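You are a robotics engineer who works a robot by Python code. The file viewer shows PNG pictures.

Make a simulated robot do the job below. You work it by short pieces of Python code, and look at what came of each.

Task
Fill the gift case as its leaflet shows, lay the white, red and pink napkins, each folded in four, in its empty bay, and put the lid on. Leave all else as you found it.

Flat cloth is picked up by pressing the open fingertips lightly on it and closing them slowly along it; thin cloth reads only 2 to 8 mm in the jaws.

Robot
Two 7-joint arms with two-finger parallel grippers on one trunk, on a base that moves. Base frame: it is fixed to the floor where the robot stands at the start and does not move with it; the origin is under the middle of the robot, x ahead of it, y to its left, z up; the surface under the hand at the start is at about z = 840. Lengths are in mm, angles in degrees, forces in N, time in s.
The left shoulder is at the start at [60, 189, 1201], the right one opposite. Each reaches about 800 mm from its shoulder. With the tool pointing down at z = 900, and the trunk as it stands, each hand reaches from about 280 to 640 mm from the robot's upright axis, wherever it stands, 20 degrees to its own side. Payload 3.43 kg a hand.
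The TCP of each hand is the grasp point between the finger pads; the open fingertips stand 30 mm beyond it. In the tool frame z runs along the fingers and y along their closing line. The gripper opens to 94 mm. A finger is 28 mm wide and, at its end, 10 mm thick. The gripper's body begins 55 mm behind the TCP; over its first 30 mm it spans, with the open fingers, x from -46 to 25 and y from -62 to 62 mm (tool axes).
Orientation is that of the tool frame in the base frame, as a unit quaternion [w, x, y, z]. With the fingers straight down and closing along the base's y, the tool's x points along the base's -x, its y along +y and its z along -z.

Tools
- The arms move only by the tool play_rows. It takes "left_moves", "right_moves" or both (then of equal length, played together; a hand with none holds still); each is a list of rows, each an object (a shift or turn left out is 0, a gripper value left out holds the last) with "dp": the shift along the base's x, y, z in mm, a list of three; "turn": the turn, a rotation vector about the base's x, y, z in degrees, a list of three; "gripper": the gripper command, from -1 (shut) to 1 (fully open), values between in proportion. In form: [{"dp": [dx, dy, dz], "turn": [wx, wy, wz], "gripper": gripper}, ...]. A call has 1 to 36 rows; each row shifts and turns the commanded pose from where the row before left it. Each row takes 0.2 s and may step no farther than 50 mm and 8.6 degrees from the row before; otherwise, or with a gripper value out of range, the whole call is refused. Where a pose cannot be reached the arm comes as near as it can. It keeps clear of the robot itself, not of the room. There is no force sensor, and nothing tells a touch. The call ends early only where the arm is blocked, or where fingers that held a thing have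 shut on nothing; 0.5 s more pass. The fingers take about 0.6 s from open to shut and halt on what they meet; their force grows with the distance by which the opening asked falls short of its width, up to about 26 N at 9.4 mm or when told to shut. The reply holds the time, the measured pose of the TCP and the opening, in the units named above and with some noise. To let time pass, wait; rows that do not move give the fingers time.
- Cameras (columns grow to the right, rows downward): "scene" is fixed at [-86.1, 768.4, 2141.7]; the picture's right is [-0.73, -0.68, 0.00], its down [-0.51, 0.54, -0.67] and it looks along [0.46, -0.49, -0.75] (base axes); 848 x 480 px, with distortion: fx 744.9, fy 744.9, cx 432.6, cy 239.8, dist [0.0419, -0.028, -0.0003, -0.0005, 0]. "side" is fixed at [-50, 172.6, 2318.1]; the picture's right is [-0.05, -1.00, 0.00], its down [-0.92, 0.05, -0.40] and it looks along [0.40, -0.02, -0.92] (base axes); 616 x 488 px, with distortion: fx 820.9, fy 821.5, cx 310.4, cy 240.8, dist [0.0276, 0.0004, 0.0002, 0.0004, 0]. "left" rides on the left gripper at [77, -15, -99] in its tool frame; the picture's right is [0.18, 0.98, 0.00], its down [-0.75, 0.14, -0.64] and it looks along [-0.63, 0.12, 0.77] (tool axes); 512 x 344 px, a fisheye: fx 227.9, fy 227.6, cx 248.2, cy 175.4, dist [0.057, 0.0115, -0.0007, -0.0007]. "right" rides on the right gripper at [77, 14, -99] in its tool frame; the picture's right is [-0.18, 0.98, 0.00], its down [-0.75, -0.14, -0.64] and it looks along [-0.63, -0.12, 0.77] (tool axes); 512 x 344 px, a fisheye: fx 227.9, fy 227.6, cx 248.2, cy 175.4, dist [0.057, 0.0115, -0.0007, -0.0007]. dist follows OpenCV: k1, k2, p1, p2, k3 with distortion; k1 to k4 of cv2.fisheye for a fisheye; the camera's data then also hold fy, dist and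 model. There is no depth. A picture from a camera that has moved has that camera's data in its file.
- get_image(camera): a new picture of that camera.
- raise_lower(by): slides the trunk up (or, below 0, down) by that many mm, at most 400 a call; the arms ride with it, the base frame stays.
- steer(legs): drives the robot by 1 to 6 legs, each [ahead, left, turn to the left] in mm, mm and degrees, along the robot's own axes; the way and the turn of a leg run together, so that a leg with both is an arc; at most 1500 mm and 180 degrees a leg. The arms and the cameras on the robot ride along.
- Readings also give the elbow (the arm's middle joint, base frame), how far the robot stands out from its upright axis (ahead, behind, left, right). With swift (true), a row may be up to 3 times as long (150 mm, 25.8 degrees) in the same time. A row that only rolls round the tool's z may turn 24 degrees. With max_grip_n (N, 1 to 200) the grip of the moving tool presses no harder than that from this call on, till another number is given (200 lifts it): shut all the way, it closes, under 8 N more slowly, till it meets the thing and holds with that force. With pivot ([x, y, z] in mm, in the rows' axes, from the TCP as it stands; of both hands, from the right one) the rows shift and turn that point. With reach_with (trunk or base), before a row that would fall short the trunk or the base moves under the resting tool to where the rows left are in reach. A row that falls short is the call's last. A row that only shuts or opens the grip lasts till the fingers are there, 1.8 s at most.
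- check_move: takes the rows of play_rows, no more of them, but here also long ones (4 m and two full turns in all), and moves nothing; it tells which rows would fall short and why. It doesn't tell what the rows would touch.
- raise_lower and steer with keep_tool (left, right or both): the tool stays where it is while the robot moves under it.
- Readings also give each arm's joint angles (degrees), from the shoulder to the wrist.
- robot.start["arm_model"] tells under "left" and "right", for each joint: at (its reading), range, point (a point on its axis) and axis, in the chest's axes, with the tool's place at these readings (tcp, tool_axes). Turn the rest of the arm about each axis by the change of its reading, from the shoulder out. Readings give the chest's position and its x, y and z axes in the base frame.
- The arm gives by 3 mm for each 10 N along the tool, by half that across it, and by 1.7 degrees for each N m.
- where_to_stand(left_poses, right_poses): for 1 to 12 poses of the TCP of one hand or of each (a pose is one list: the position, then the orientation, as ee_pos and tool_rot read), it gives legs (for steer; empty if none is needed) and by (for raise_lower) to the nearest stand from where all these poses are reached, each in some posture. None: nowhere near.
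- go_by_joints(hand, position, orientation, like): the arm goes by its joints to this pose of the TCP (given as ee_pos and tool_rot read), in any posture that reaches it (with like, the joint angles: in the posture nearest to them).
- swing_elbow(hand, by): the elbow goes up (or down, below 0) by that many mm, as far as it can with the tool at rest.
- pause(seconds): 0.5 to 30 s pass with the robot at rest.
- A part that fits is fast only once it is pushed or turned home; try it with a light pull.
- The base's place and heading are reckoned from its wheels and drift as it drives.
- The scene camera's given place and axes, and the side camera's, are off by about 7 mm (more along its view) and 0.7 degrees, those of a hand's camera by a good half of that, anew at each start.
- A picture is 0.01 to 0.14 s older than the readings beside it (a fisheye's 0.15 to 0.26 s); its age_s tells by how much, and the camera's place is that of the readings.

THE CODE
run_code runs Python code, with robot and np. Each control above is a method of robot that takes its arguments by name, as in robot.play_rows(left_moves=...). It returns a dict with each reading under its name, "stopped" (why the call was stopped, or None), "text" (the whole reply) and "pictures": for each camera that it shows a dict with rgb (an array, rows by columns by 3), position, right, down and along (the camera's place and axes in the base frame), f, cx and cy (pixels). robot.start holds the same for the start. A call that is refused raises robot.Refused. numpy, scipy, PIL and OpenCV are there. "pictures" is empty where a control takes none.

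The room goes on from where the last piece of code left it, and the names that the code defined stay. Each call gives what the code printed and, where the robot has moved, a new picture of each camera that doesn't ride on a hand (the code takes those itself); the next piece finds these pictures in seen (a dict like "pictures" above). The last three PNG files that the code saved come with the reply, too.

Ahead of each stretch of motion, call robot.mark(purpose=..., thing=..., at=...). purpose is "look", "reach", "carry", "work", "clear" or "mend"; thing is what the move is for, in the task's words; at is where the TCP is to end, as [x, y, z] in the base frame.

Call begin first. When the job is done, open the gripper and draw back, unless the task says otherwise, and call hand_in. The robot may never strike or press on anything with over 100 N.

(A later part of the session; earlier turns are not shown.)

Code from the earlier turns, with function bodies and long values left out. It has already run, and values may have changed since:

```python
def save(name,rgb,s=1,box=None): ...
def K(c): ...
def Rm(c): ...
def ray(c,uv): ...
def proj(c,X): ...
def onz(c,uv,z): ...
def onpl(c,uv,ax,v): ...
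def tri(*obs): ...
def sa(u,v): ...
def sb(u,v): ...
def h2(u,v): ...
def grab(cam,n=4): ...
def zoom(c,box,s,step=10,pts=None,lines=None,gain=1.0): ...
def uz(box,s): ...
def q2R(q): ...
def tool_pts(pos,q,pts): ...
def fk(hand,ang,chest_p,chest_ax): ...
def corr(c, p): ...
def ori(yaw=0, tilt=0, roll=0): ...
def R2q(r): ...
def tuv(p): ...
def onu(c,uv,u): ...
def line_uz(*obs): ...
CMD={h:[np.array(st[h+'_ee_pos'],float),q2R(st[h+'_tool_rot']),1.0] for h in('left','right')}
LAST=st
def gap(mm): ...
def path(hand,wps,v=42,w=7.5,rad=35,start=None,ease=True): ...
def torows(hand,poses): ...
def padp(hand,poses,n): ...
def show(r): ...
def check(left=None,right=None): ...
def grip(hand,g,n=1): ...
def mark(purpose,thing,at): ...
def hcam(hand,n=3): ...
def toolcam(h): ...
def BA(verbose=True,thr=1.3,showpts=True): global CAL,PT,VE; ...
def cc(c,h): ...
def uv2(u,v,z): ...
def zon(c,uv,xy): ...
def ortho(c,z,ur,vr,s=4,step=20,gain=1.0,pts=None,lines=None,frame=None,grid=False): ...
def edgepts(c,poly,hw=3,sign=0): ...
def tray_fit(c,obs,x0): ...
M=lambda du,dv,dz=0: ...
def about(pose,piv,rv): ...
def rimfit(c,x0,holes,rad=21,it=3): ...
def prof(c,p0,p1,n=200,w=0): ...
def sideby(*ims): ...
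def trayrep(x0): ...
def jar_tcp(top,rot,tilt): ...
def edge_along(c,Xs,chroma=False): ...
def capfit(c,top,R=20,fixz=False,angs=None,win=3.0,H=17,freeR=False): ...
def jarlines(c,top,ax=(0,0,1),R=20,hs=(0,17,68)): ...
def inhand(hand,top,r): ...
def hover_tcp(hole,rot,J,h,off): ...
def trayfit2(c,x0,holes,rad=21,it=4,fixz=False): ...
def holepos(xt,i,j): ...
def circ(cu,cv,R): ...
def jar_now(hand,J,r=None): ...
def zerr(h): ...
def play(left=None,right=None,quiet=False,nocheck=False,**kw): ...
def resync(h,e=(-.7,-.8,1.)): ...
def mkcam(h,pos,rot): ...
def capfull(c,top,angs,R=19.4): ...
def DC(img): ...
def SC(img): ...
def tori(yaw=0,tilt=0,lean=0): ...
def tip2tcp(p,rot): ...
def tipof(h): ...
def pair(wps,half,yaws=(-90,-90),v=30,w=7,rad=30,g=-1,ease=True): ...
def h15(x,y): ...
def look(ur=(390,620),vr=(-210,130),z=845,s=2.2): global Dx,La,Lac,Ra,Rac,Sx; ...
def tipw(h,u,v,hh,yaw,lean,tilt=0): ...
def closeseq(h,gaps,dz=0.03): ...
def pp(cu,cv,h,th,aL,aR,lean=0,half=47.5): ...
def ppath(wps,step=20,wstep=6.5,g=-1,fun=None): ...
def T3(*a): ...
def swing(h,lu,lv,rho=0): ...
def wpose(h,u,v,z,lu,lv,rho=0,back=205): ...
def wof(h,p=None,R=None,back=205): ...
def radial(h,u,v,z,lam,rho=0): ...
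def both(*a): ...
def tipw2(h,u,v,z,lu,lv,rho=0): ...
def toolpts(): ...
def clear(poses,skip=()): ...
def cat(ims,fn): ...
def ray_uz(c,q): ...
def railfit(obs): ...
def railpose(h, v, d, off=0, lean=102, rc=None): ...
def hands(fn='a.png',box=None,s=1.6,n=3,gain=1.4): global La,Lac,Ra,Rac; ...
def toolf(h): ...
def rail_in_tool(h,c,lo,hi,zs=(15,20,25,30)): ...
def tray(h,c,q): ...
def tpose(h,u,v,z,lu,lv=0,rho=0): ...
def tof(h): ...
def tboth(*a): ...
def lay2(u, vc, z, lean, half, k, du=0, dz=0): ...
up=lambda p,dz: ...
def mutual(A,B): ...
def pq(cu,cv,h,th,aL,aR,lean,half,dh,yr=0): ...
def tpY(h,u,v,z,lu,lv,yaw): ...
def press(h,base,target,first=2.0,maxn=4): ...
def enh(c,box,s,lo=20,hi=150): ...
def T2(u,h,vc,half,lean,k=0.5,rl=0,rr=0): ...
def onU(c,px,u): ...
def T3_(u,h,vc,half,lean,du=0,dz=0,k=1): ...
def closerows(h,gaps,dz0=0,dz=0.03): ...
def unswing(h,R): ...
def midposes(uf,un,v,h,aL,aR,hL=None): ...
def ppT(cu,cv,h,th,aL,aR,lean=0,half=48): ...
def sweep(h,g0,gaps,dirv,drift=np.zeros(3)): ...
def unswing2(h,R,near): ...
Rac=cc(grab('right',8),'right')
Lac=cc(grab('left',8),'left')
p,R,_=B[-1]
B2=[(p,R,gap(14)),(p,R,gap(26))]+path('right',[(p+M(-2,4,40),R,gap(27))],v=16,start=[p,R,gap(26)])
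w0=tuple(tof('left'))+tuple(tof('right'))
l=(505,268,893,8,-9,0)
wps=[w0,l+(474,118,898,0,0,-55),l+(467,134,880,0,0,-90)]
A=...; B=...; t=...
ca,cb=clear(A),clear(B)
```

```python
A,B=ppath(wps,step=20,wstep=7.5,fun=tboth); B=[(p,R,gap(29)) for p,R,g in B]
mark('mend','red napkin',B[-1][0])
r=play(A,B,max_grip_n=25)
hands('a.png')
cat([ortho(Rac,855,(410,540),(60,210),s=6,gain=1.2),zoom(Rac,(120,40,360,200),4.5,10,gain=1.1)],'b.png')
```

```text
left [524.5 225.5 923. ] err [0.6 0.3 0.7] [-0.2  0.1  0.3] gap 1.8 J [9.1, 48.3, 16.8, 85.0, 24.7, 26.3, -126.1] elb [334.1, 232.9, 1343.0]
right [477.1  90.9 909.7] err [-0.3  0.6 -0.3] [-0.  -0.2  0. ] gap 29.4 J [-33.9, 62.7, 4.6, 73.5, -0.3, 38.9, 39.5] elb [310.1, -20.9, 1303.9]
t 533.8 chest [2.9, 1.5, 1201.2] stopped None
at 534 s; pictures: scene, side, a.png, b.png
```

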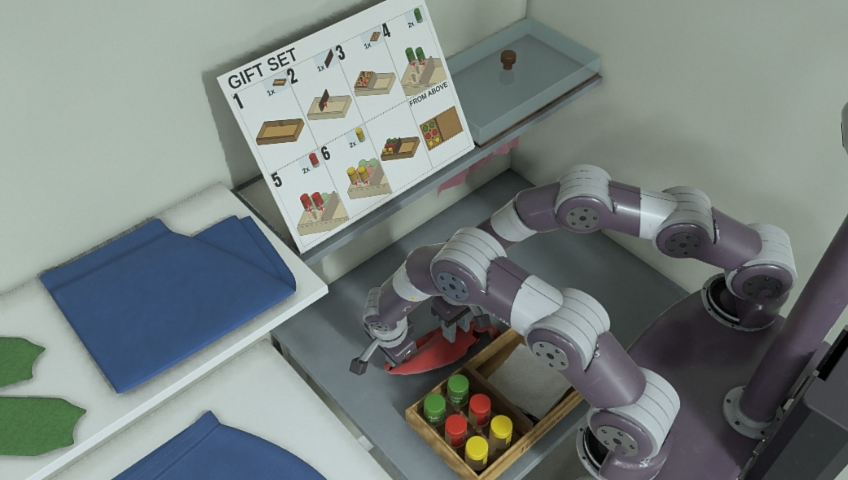

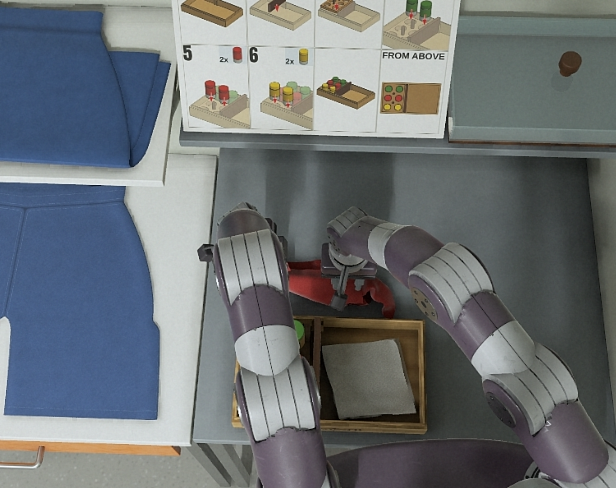

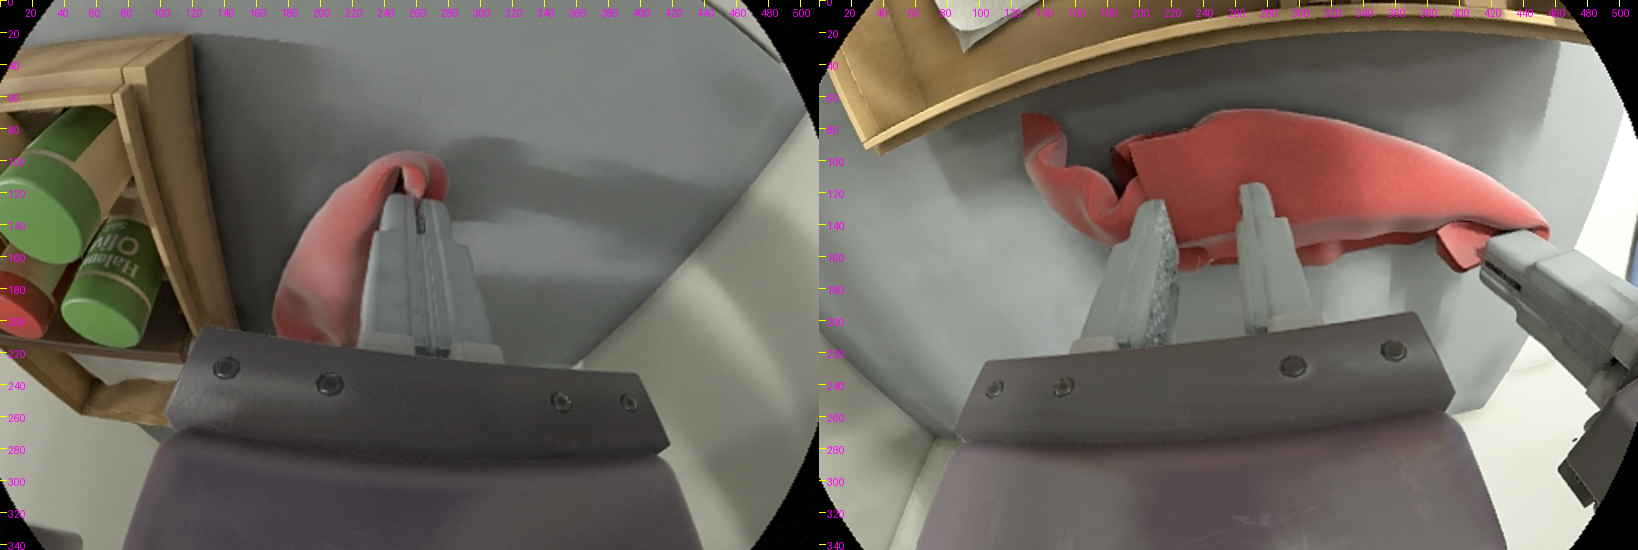

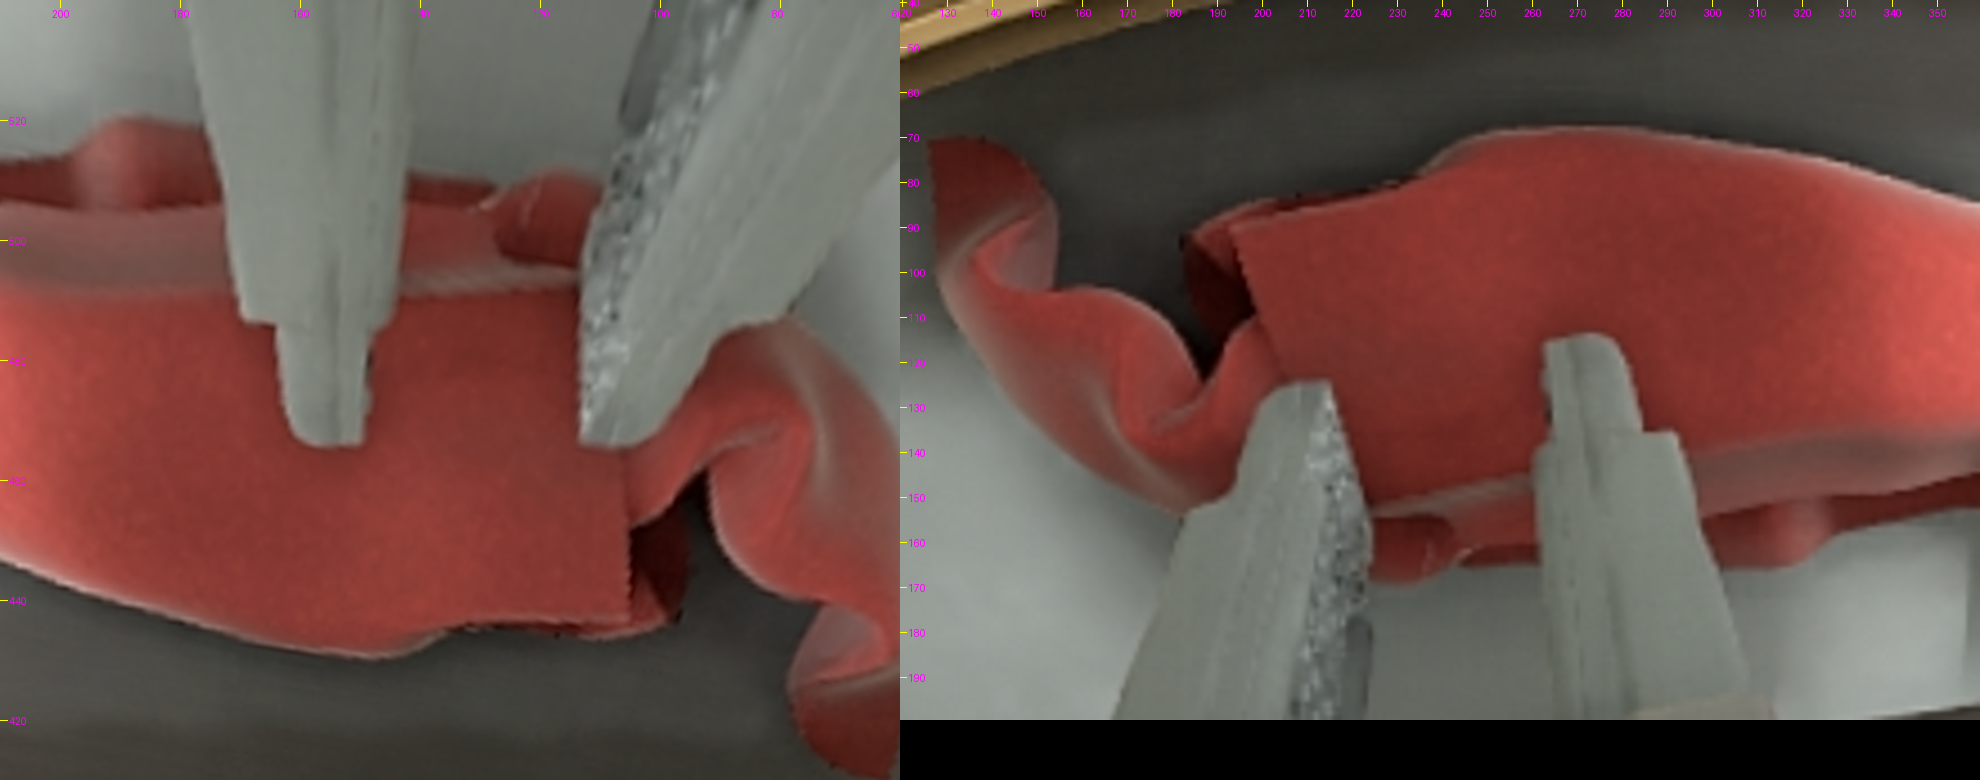

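```python
B=path('right',[tpose('right',465,137,849,0,0,-90)+(gap(29),)],v=14)
mark('reach','red napkin',B[-1][0])
r=play(None,B,max_grip_n=25); b=zerr('right'); print(b)
press('right',-0.2,0.9,first=3.0,maxn=4)
c0=cc(grab('right',3),'right')
cat([zoom(c0,(150,60,330,190),5,10,gain=1.1)],'b.png'); print(tof('right'))
```

```text
left [524.4 225.5 923.1] err [0.5 0.3 0.8] [0.  0.1 0.2] gap 1.8 J [9.1, 48.3, 16.9, 85.0, 24.7, 26.3, -126.1] elb [334.1, 232.9, 1343.0]
right [475.5  94.6 879.1] err [-0.2  1.1  0.1] [-0.  -0.2  0.1] gap 29.4 J [-34.4, 66.9, 5.2, 70.5, -0.3, 37.1, 39.8] elb [313.9, -14.9, 1280.0]
t 534.9 chest [2.8, 1.5, 1201.2] stopped None
0.10000000000002274
right cmd 876.0 rep 876.7 over 0.9
[465. 137. 846.   0.   0. -90.]
at 535 s; pictures: scene, side, b.png
```

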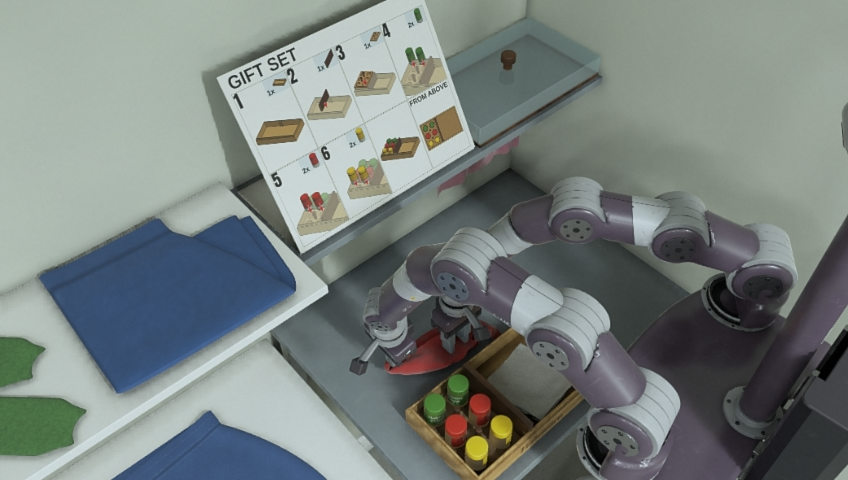

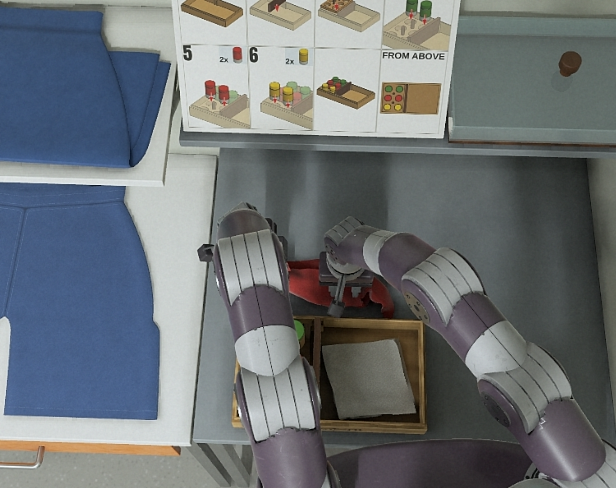

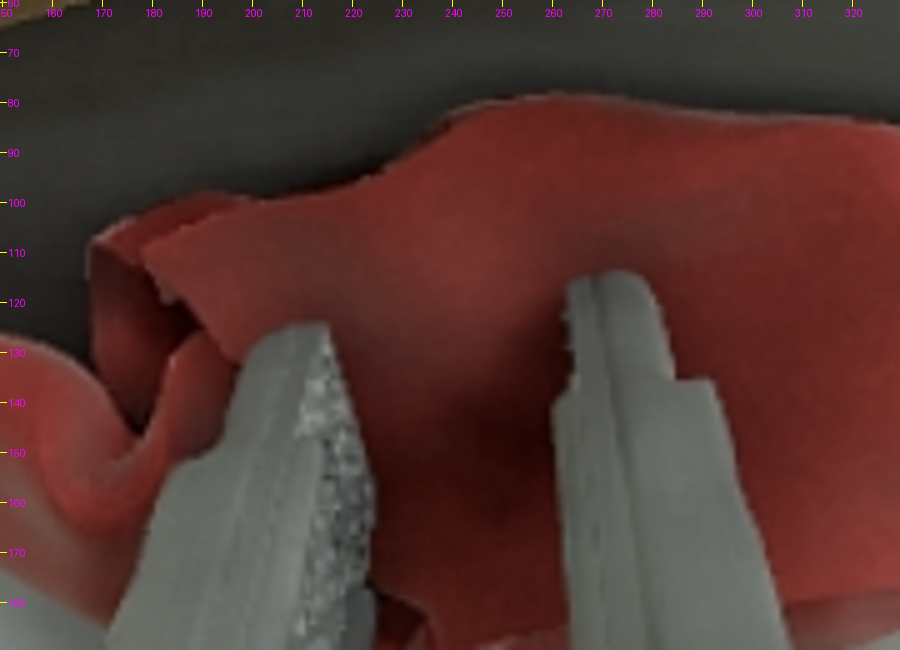

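```python
r=play(None,closerows('right',[25,21,17,13],dz0=-0.3),max_grip_n=25)
c1=cc(grab('right',3),'right')
cat([zoom(c0,(150,60,330,200),5,10,gain=1.3),zoom(c1,(150,60,330,200),5,10,gain=1.3)],'b.png')
```

```text
left [524.3 225.5 923.1] err [0.4 0.3 0.8] [0.  0.1 0.2] gap 1.8 J [9.1, 48.3, 16.8, 85.0, 24.7, 26.3, -126.1] elb [334.1, 232.9, 1343.0]
right [475.5  95.  875.9] err [-0.2  1.5  0.3] [-0.5  0.1  0.1] gap 12.6 J [-34.5, 67.8, 5.0, 69.6, -0.4, 37.7, 40.0] elb [314.9, -13.9, 1275.9]
t 536.9 chest [2.8, 1.4, 1201.2] stopped None
at 537 s; pictures: scene, side, b.png
```

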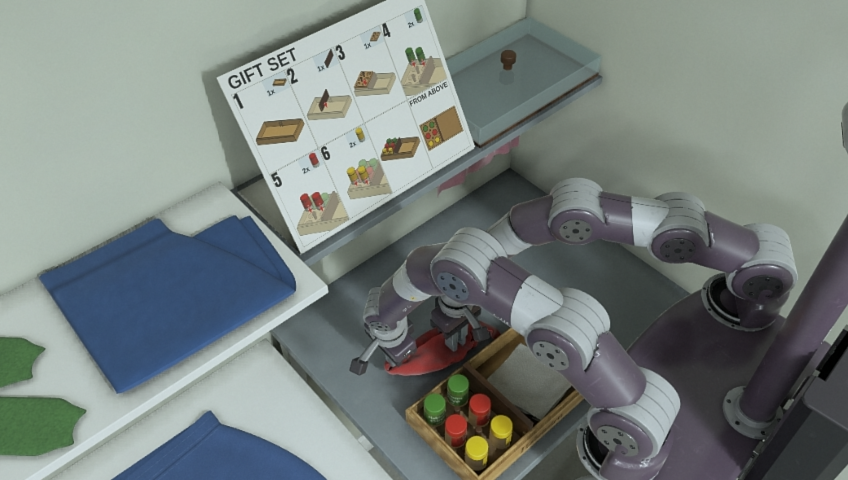

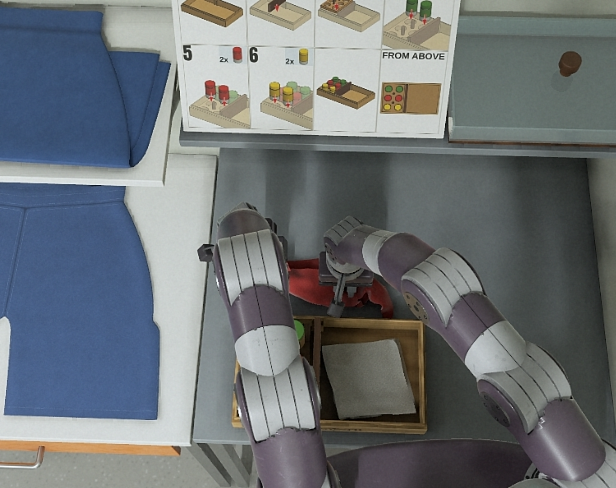

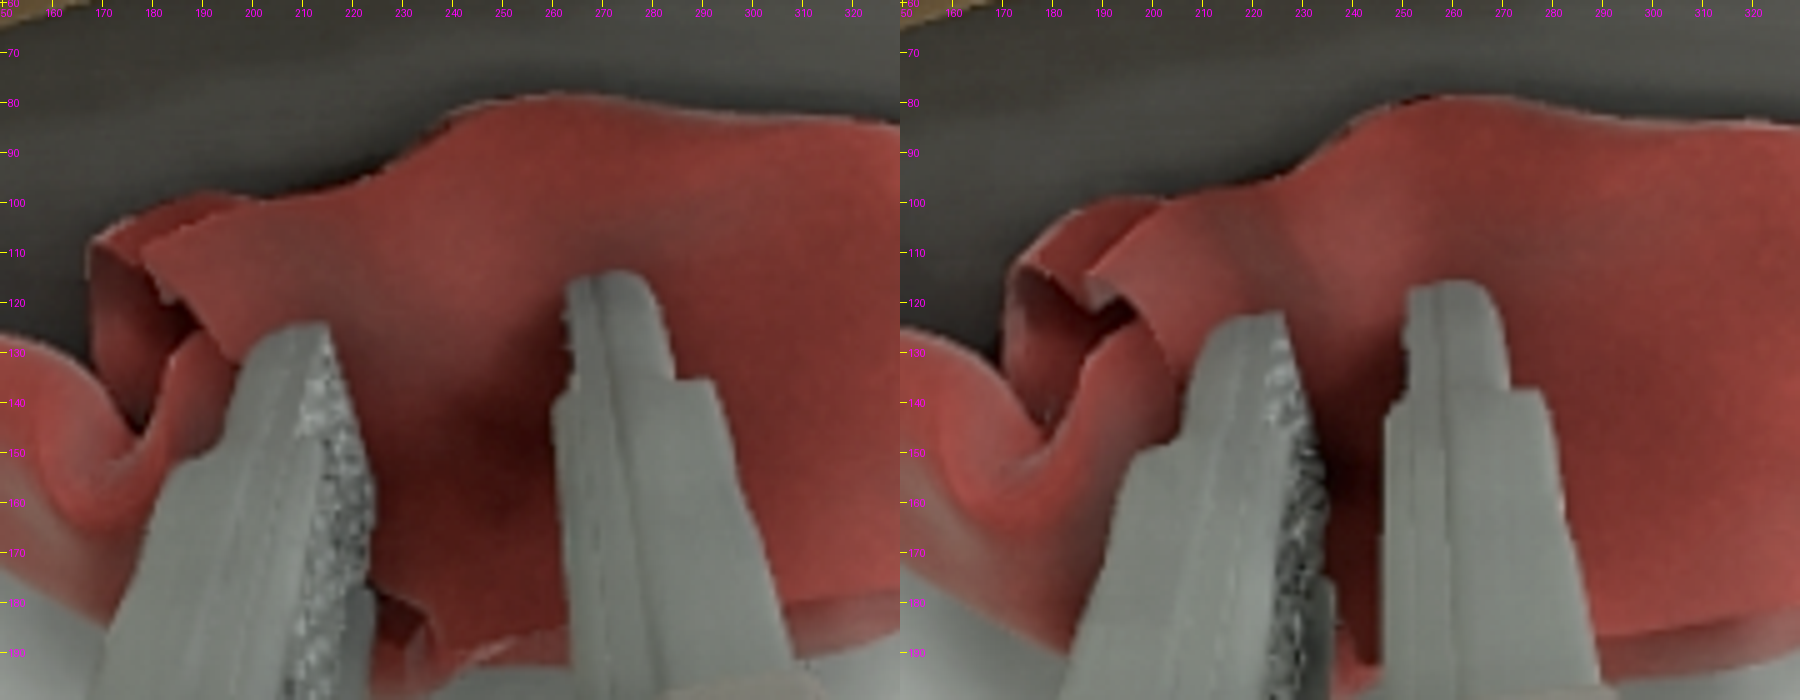

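```python
p,R,g=CMD['right']
mark('mend','red napkin',p+np.array([0,0,-3]))
r=play(None,[(p+np.array([0,0,1.0]),R,gap(22)),(p+np.array([0,0,1.0]),R,gap(30)),(p+np.array([0,0,-2.0]),R,gap(30))],max_grip_n=25)
print(zerr('right'))
if zerr('right')<1.4: press('right',0,1.7,first=1.2,maxn=3)
c0=cc(grab('right',3),'right')
r=play(None,closerows('right',[26,22,18,14],dz0=-0.1),max_grip_n=25)
c1=cc(grab('right',3),'right')
cat([zoom(c0,(150,60,330,200),5,10,gain=1.3),zoom(c1,(150,60,330,200),5,10,gain=1.3)],'b.png'); print(tof('right'))
```

```text
left [524.4 225.5 923.1] err [0.5 0.3 0.8] [0.  0.1 0.2] gap 1.8 J [9.1, 48.3, 16.8, 85.0, 24.7, 26.3, -126.1] elb [334.1, 232.9, 1343.0]
right [475.5  94.8 873.7] err [-0.2  1.3  0.1] [-0.1 -0.2  0.1] gap 29.6 J [-34.4, 67.7, 5.3, 69.9, -0.3, 36.8, 39.9] elb [315.1, -14.0, 1275.0]
t 537.8 chest [2.8, 1.5, 1201.2] stopped None
0.09000000000003183
right cmd 872.4 rep 873.3 over 0.89
right cmd 871.5 rep 873.1 over 1.62
left [524.3 225.5 923.1] err [0.4 0.3 0.8] [-0.2  0.1  0.3] gap 1.8 J [9.1, 48.3, 16.8, 84.9, 24.7, 26.3, -126.1] elb [333.9, 233.0, 1342.2]
right [475.2  94.8 872.3] err [-0.5  1.3  1. ] [0.1 0.1 0. ] gap 13.1 J [-34.3, 68.0, 5.3, 69.6, 0.3, 37.0, 39.3] elb [316.0, -15.0, 1272.9]
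t 540.2 chest [2.5, 1.5, 1201.2] stopped None
[465.  137.  841.3   0.    0.  -90. ]
at 540 s; pictures: scene, side, b.png
```

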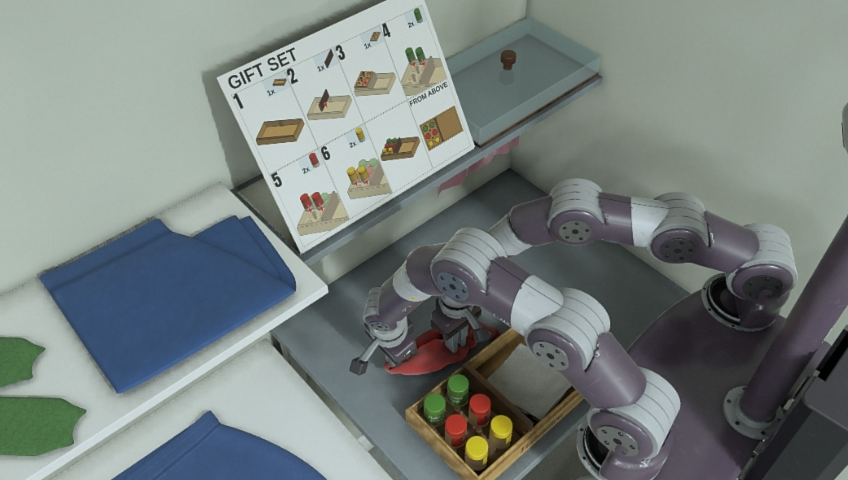

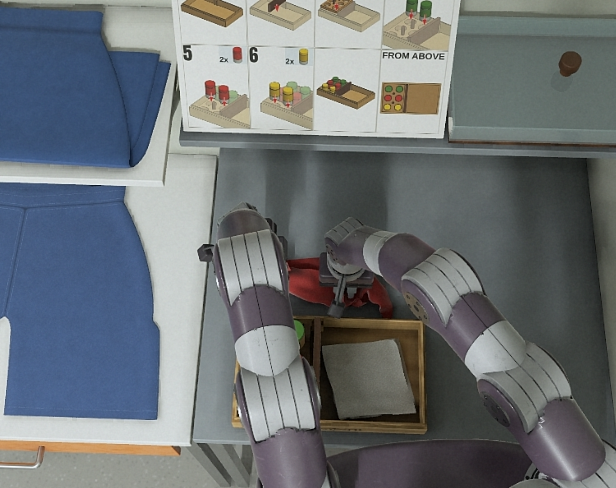

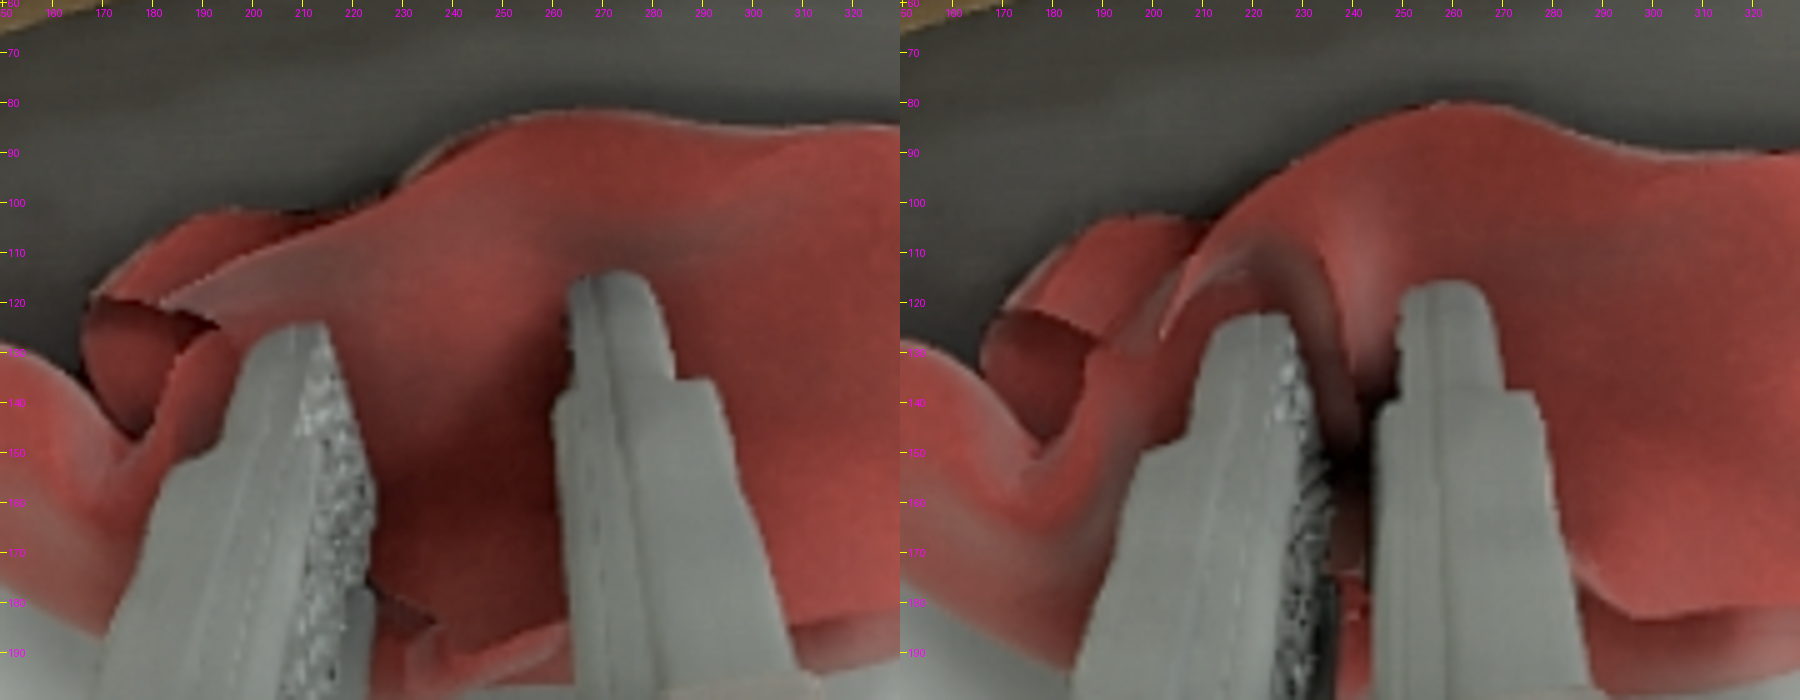

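```python
r=play(None,closerows('right',[9,-1,-1],dz0=0),max_grip_n=25)
c1=cc(grab('right',3),'right')
if LAST['right_gripper_mm' if 'right_gripper_mm' in LAST else [k for k in LAST if 'right' in k and ('open' in k or 'grip' in k)][0]]>1.0:
    w0=tuple(tof('left'))+tuple(tof('right'))
    wps=[w0,(505,268,895,8,-9,0, 465,135,862,0,0,-90),(500,266,915,8,-7,10, 468,122,915,2,0,-90)]
    A,B=ppath(wps,step=16,fun=tboth)
    print(mutual(A,B))
    mark('mend','red napkin',B[-1][0])
    r=play(A,B,max_grip_n=25)
hands('a.png')
cat([zoom(c1,(150,60,330,200),5,10,gain=1.3),zoom(Rac,(100,20,460,220),3,20,gain=1.1)],'b.png')
```

```text
left [524.4 225.5 923. ] err [0.5 0.3 0.7] [-0.2  0.1  0.3] gap 1.8 J [9.1, 48.3, 16.8, 84.9, 24.7, 26.3, -126.1] elb [333.9, 233.0, 1342.2]
right [475.7  94.4 872.2] err [0.  0.9 1. ] [0.  0.2 0.1] gap 2.2 J [-34.2, 68.1, 5.2, 69.4, 0.2, 37.3, 39.3] elb [316.0, -15.0, 1272.9]
t 541.4 chest [2.8, 1.5, 1201.1] stopped None
Traceback (most recent call last):
  File "code257", line 3, in <module>
    if LAST['right_gripper_mm' if 'right_gripper_mm' in LAST else [k for k in LAST if 'right' in k and ('open' in k or 'grip' in k)][0]]>1.0:
                                                                  ~~~~~~~~~~~~~~~~~~~~~~~~~~~~~~~~~~~~~~~~~~~~~~~~~~~~~~~~~~~~~~~~~~^^^
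IndexError: list index out of range
at 541 s; pictures: scene, side
```

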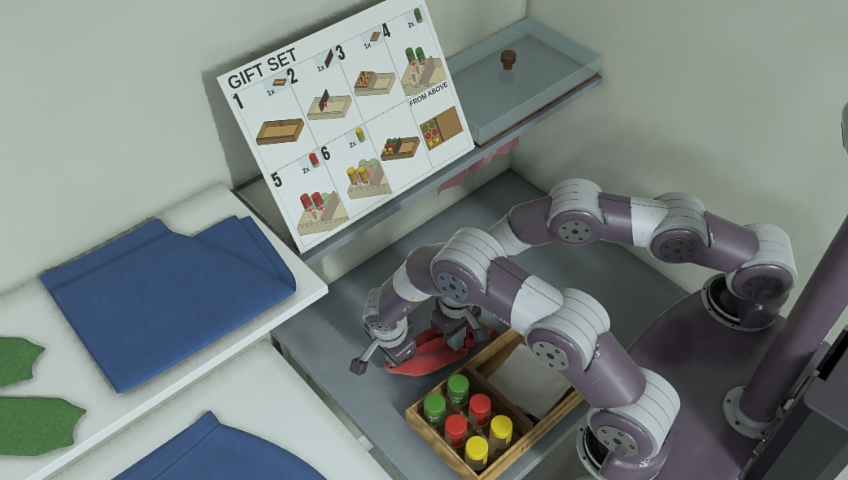

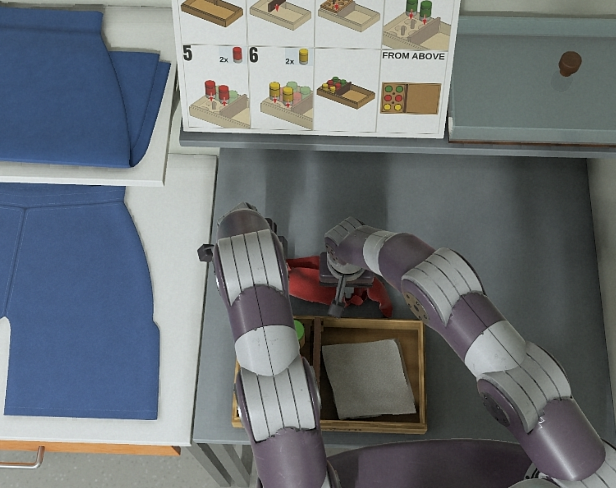

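```python
print([k for k in LAST])
w0=tuple(tof('left'))+tuple(tof('right'))
wps=[w0,(505,268,895,8,-9,0, 465,135,862,0,0,-90),(500,266,915,8,-7,10, 468,122,915,2,0,-90)]
A,B=ppath(wps,step=16,fun=tboth)
print(mutual(A,B))
mark('mend','red napkin',B[-1][0])
r=play(A,B,max_grip_n=25)
hands('a.png')
cat([zoom(c1,(150,60,330,200),5,10,gain=1.3),zoom(Rac,(100,20,460,220),3,20,gain=1.1)],'b.png')
```

```text
['stopped', 'text', 'time_s', 'left_ee_pos', 'left_tool_rot', 'left_finger_gap', 'left_joint angles', 'left_elbow', 'right_ee_pos', 'right_tool_rot', 'right_finger_gap', 'right_joint angles', 'right_elbow', "right joints allow a turn about the tool's z of", 'trunk travel left (down, up)', 'robot x, y, heading', 'stands out', 'chest position', 'chest axes', 'pictures']
[38, 39, 41, 42, 39, 37, 37]
left [519.9 222.1 944.3] err [ 1.3 -0.6 -0.2] [0.  0.2 0.1] gap 1.8 J [7.8, 44.9, 15.6, 88.7, 19.7, 25.9, -110.5] elb [325.1, 225.2, 1362.1]
right [476.   79.1 946. ] err [-0.2  0.8  1. ] [0.1 0.2 0.1] gap 2.2 J [-33.3, 55.4, 5.9, 78.8, -1.7, 38.2, 39.8] elb [300.0, -32.1, 1338.0]
t 543.3 chest [2.8, 1.3, 1201.1] stopped None
at 543 s; pictures: scene, side, a.png, b.png
```

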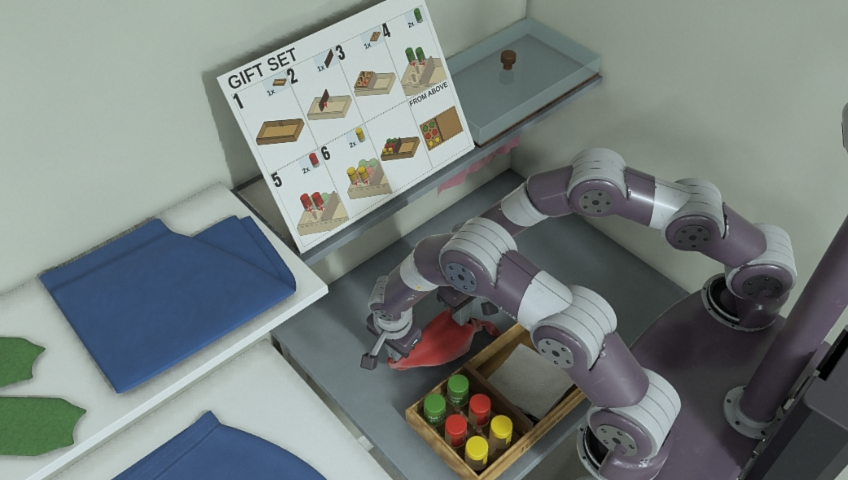

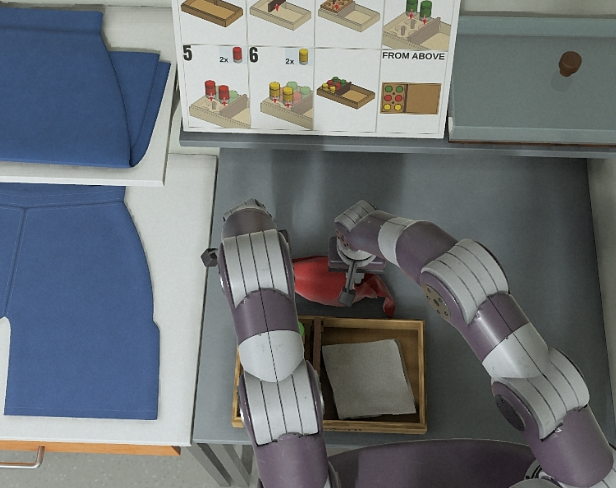

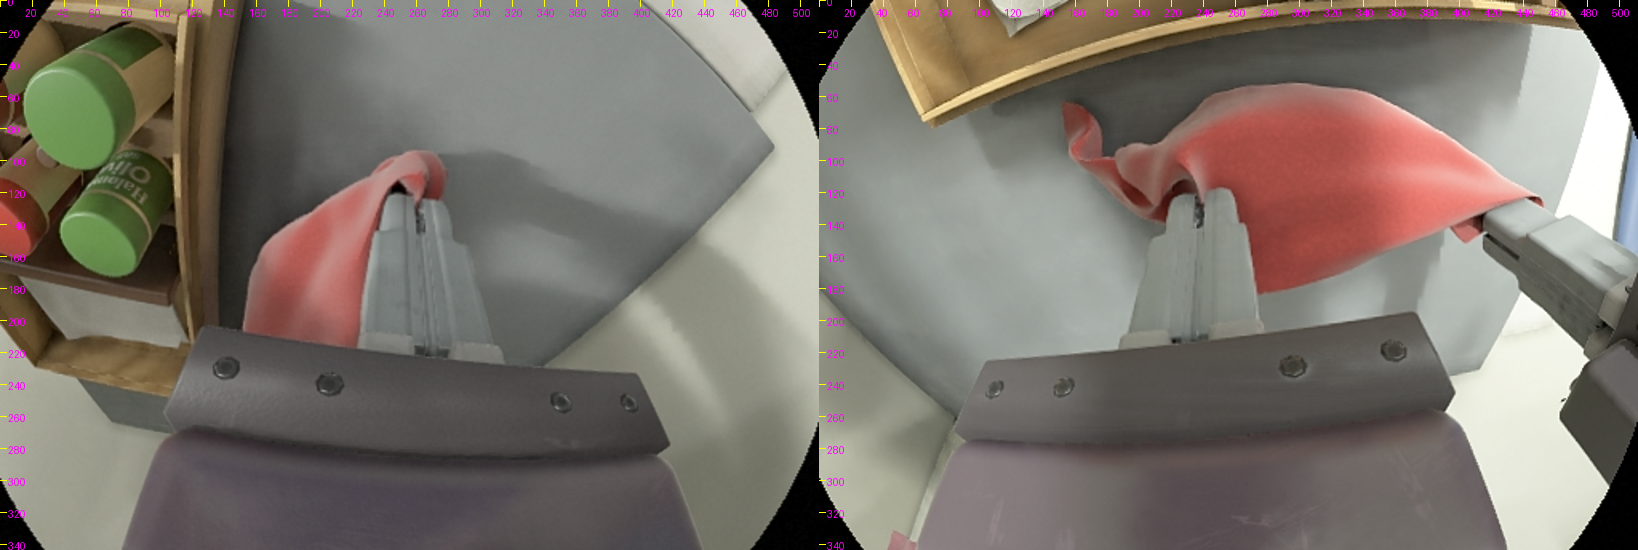

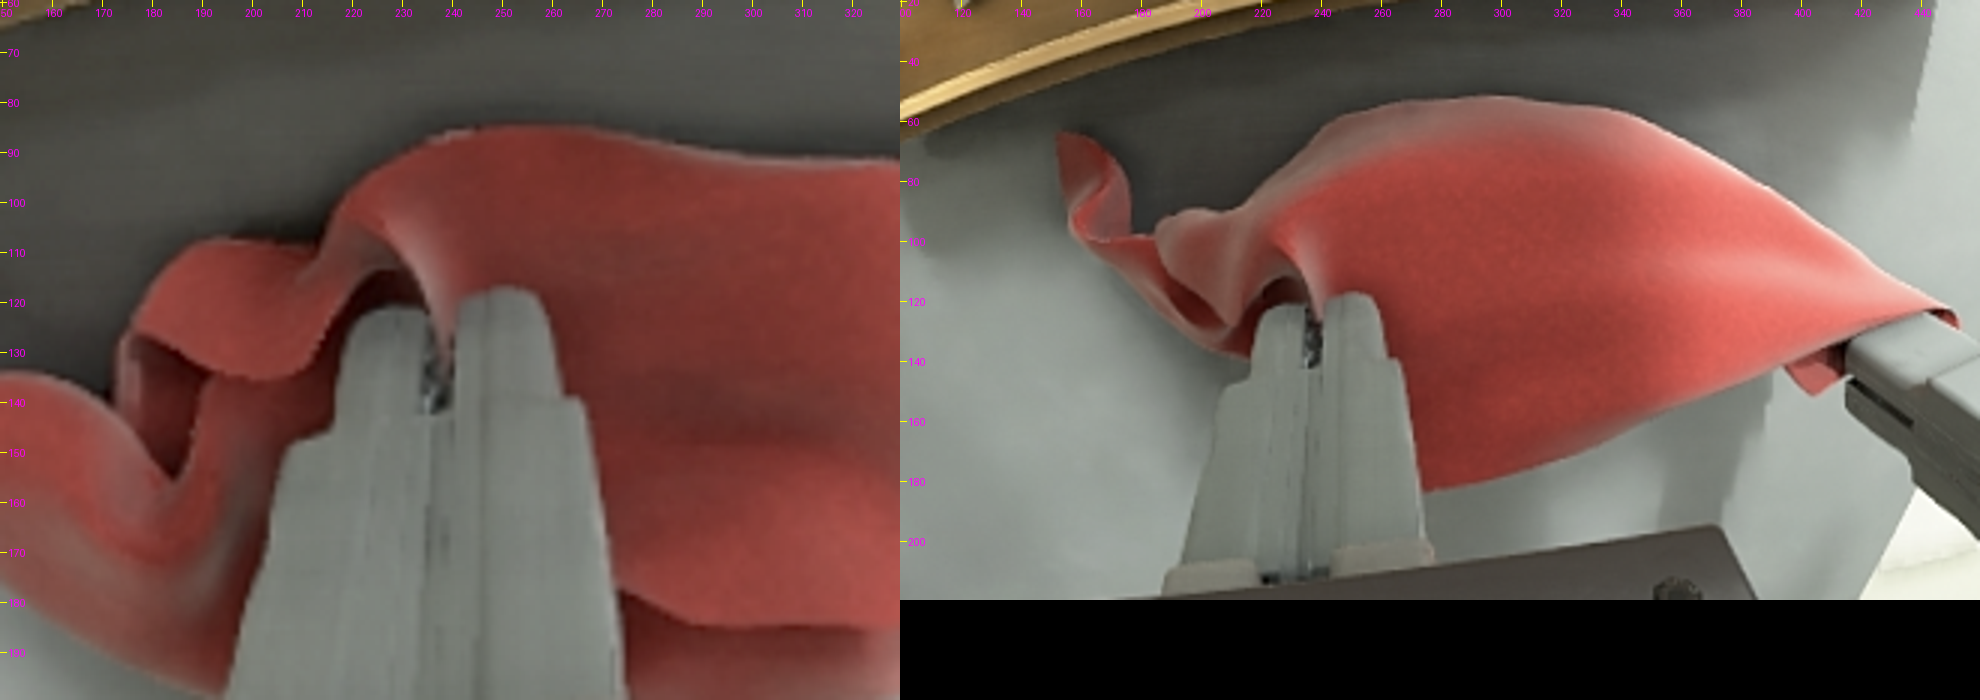

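```python
w0=tuple(tof('left'))+tuple(tof('right'))
wps=[w0,(490,245,975,8,-8,60, 470,95,970,4,5,-90),(472,200,1050,10,-9,115, 462,37,1046,8,6,-90),(460,150,1110,12,-9,160, 458,-20,1106,10,6,-90)]
A,B=ppath(wps,step=20,wstep=7.5,fun=tboth)
t=check(A,B); print(len(A),t); print(mutual(A,B)); ca,cb=clear(A),clear(B); print(ca,cb)
```

```text
24 every row is in reach
[35, 32, 31, 32, 36, 41, 45, 41, 39, 41, 45, 51, 56, 58, 61, 65, 67, 60, 52, 46, 42, 41, 44, 46]
{'shelf': (33, 19), 'leaflet': (36, 20), 'wshelf': (68, 5), 'wall': (410, 23), 'case': (71, 0), 'jars': (81, 0), 'table': (73, 0)} {'shelf': (45, 4), 'leaflet': (48, 6), 'wshelf': (238, 0), 'wall': (245, 23), 'case': (53, 0), 'jars': (73, 0), 'table': (77, 0)}
at 543 s; pictures: scene, side
```

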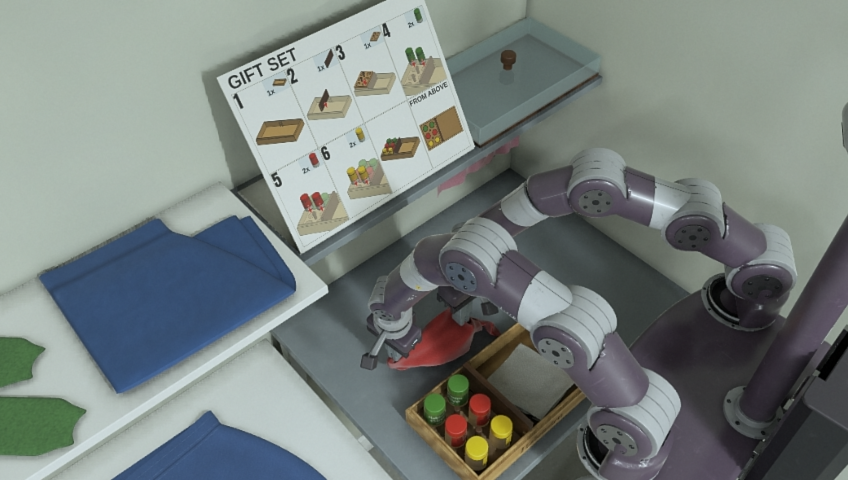

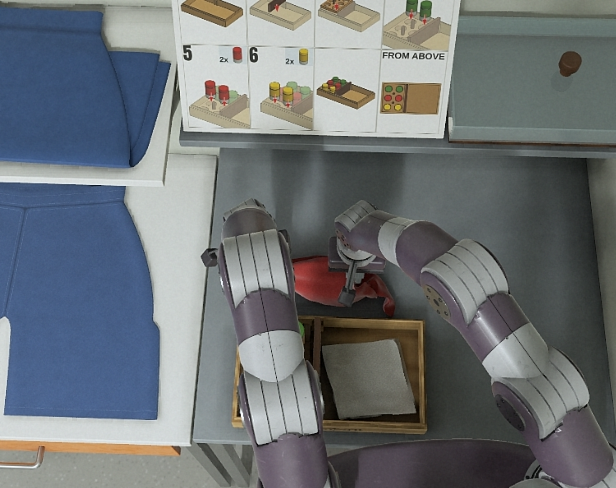

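```python
mark('mend','red napkin',B[-1][0])
r=play(A,B,max_grip_n=25)
hands('a.png')
S=SC(grab('scene',4)); D=DC(grab('side',4))
cat([zoom(S,(380,200,580,400),4.2,20,gain=1.3),zoom(D,(270,170,470,350),4.5,20,gain=1.3)],'b.png')
```

```text
left [ 467.5  110.9 1139.3] err [ 1.4 -1.2  0.3] [-0.1  0.3 -0.1] gap 1.8 J [-6.6, 17.8, 4.3, 108.1, 14.2, 38.4, 61.0] elb [199.0, 173.1, 1487.0]
right [ 448.9  -63.9 1136.4] err [0.2 0.9 1. ] [ 0.   0.5 -0.1] gap 2.2 J [-16.9, 16.5, 6.1, 107.7, 2.9, 38.6, 20.2] elb [192.0, -149.0, 1486.9]
t 548.5 chest [1.9, 0.3, 1201.3] stopped None
at 549 s; pictures: scene, side, a.png, b.png
```

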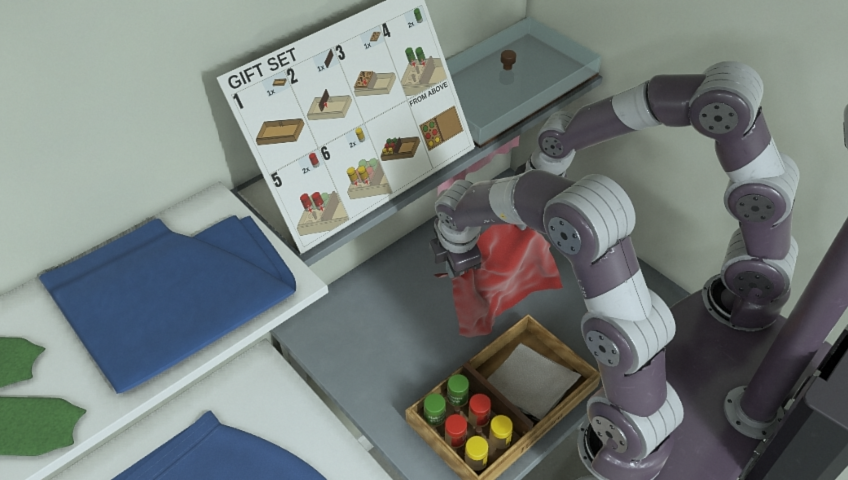

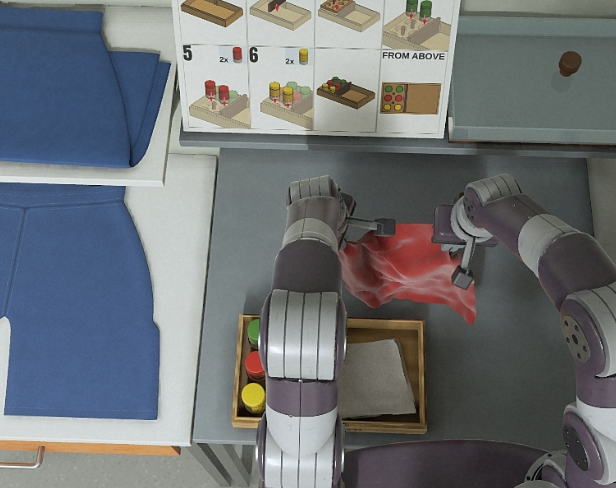

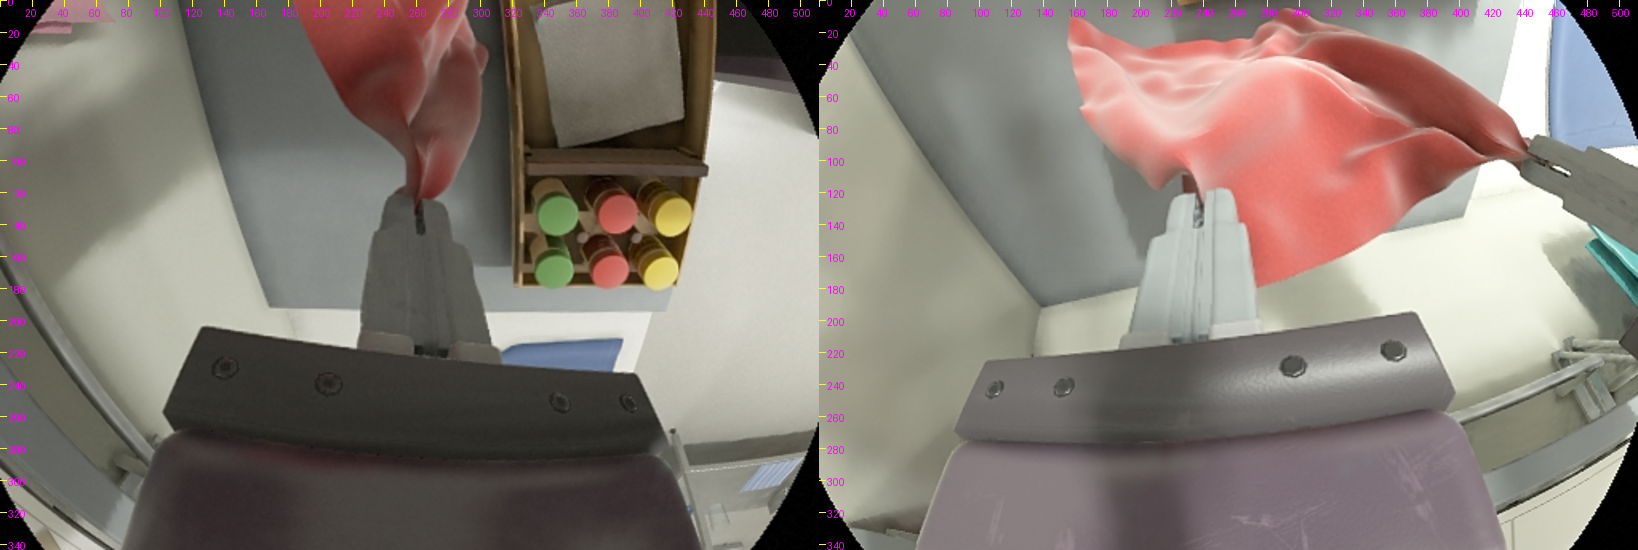

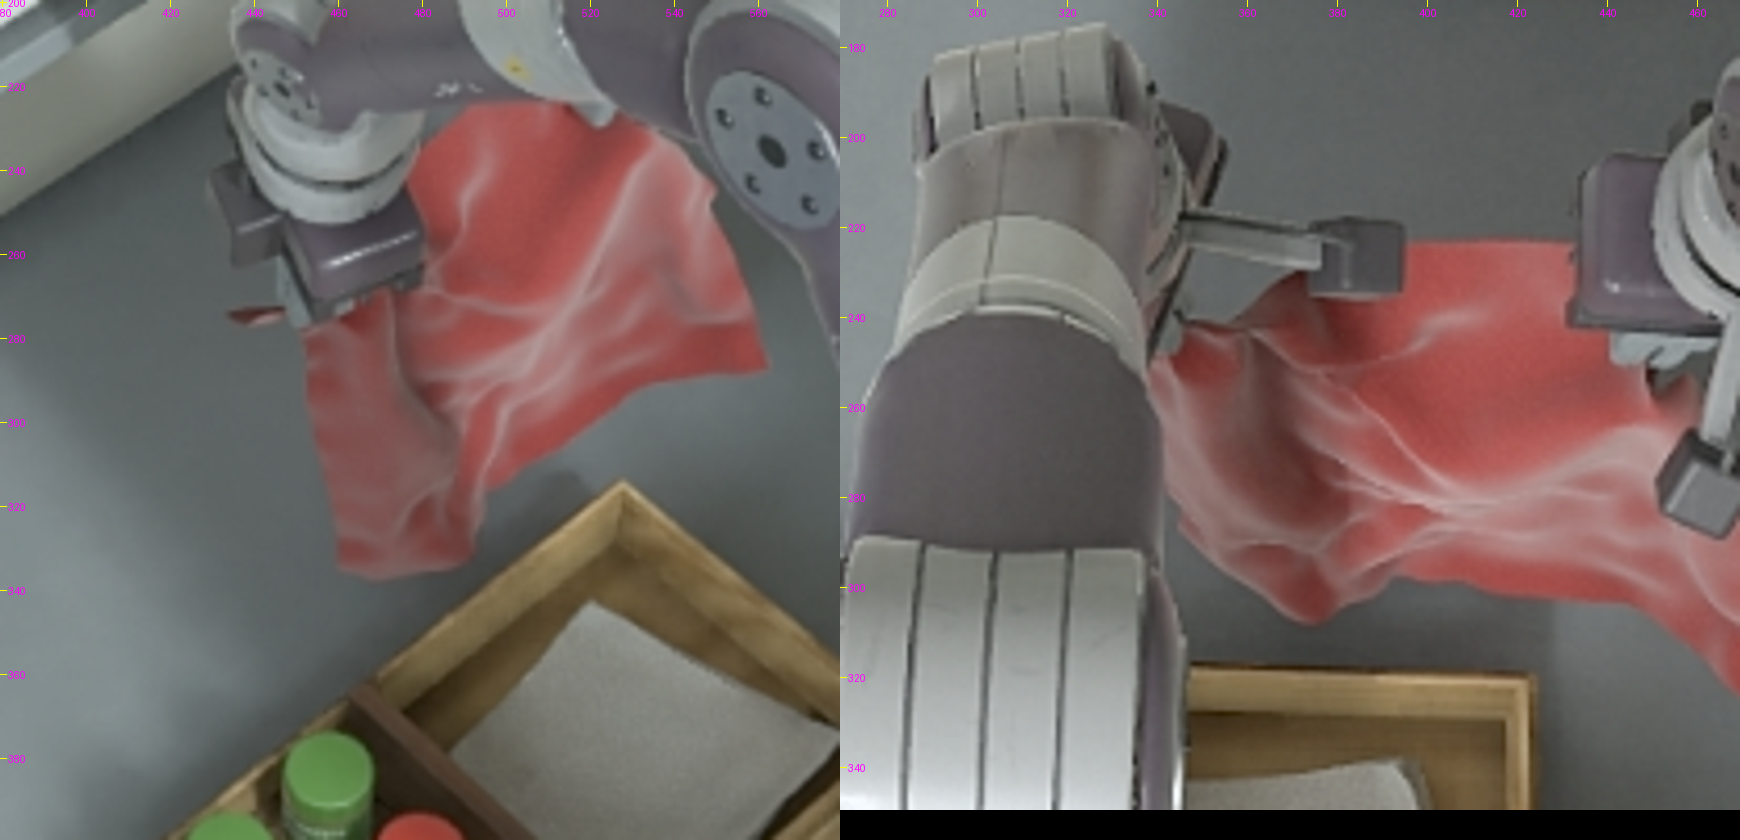

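```python
for a,b in [((561.5,288),(475,323.5)),((491,333),(376,308)),((460,335),(345,287)),((528,293),(445,304))]:
    X,e=tri((S,a),(D,b)); print(tuv(X),e)
X,e=tri((S,(561.5,288)),(Rac,(158,12))); print(tuv(X),e)
print(tof('left'),tof('right'))
```

```text
[390.4 -96.5 909.6] [0.1 0.1]
[425.3  76.4 875.2] [0.5 0.5]
[458.7 134.  889.1] [1.3 1.3]
[434.9 -47.1 890.1] [2.7 2.7]
[386.6 -87.4 920.9] [1.9 1.9]
[ 460.  150. 1110.   12.   -9.  160.] [ 458.  -20. 1106.   10.    6.  -90.]
at 549 s; pictures: none, as the robot has not moved
```

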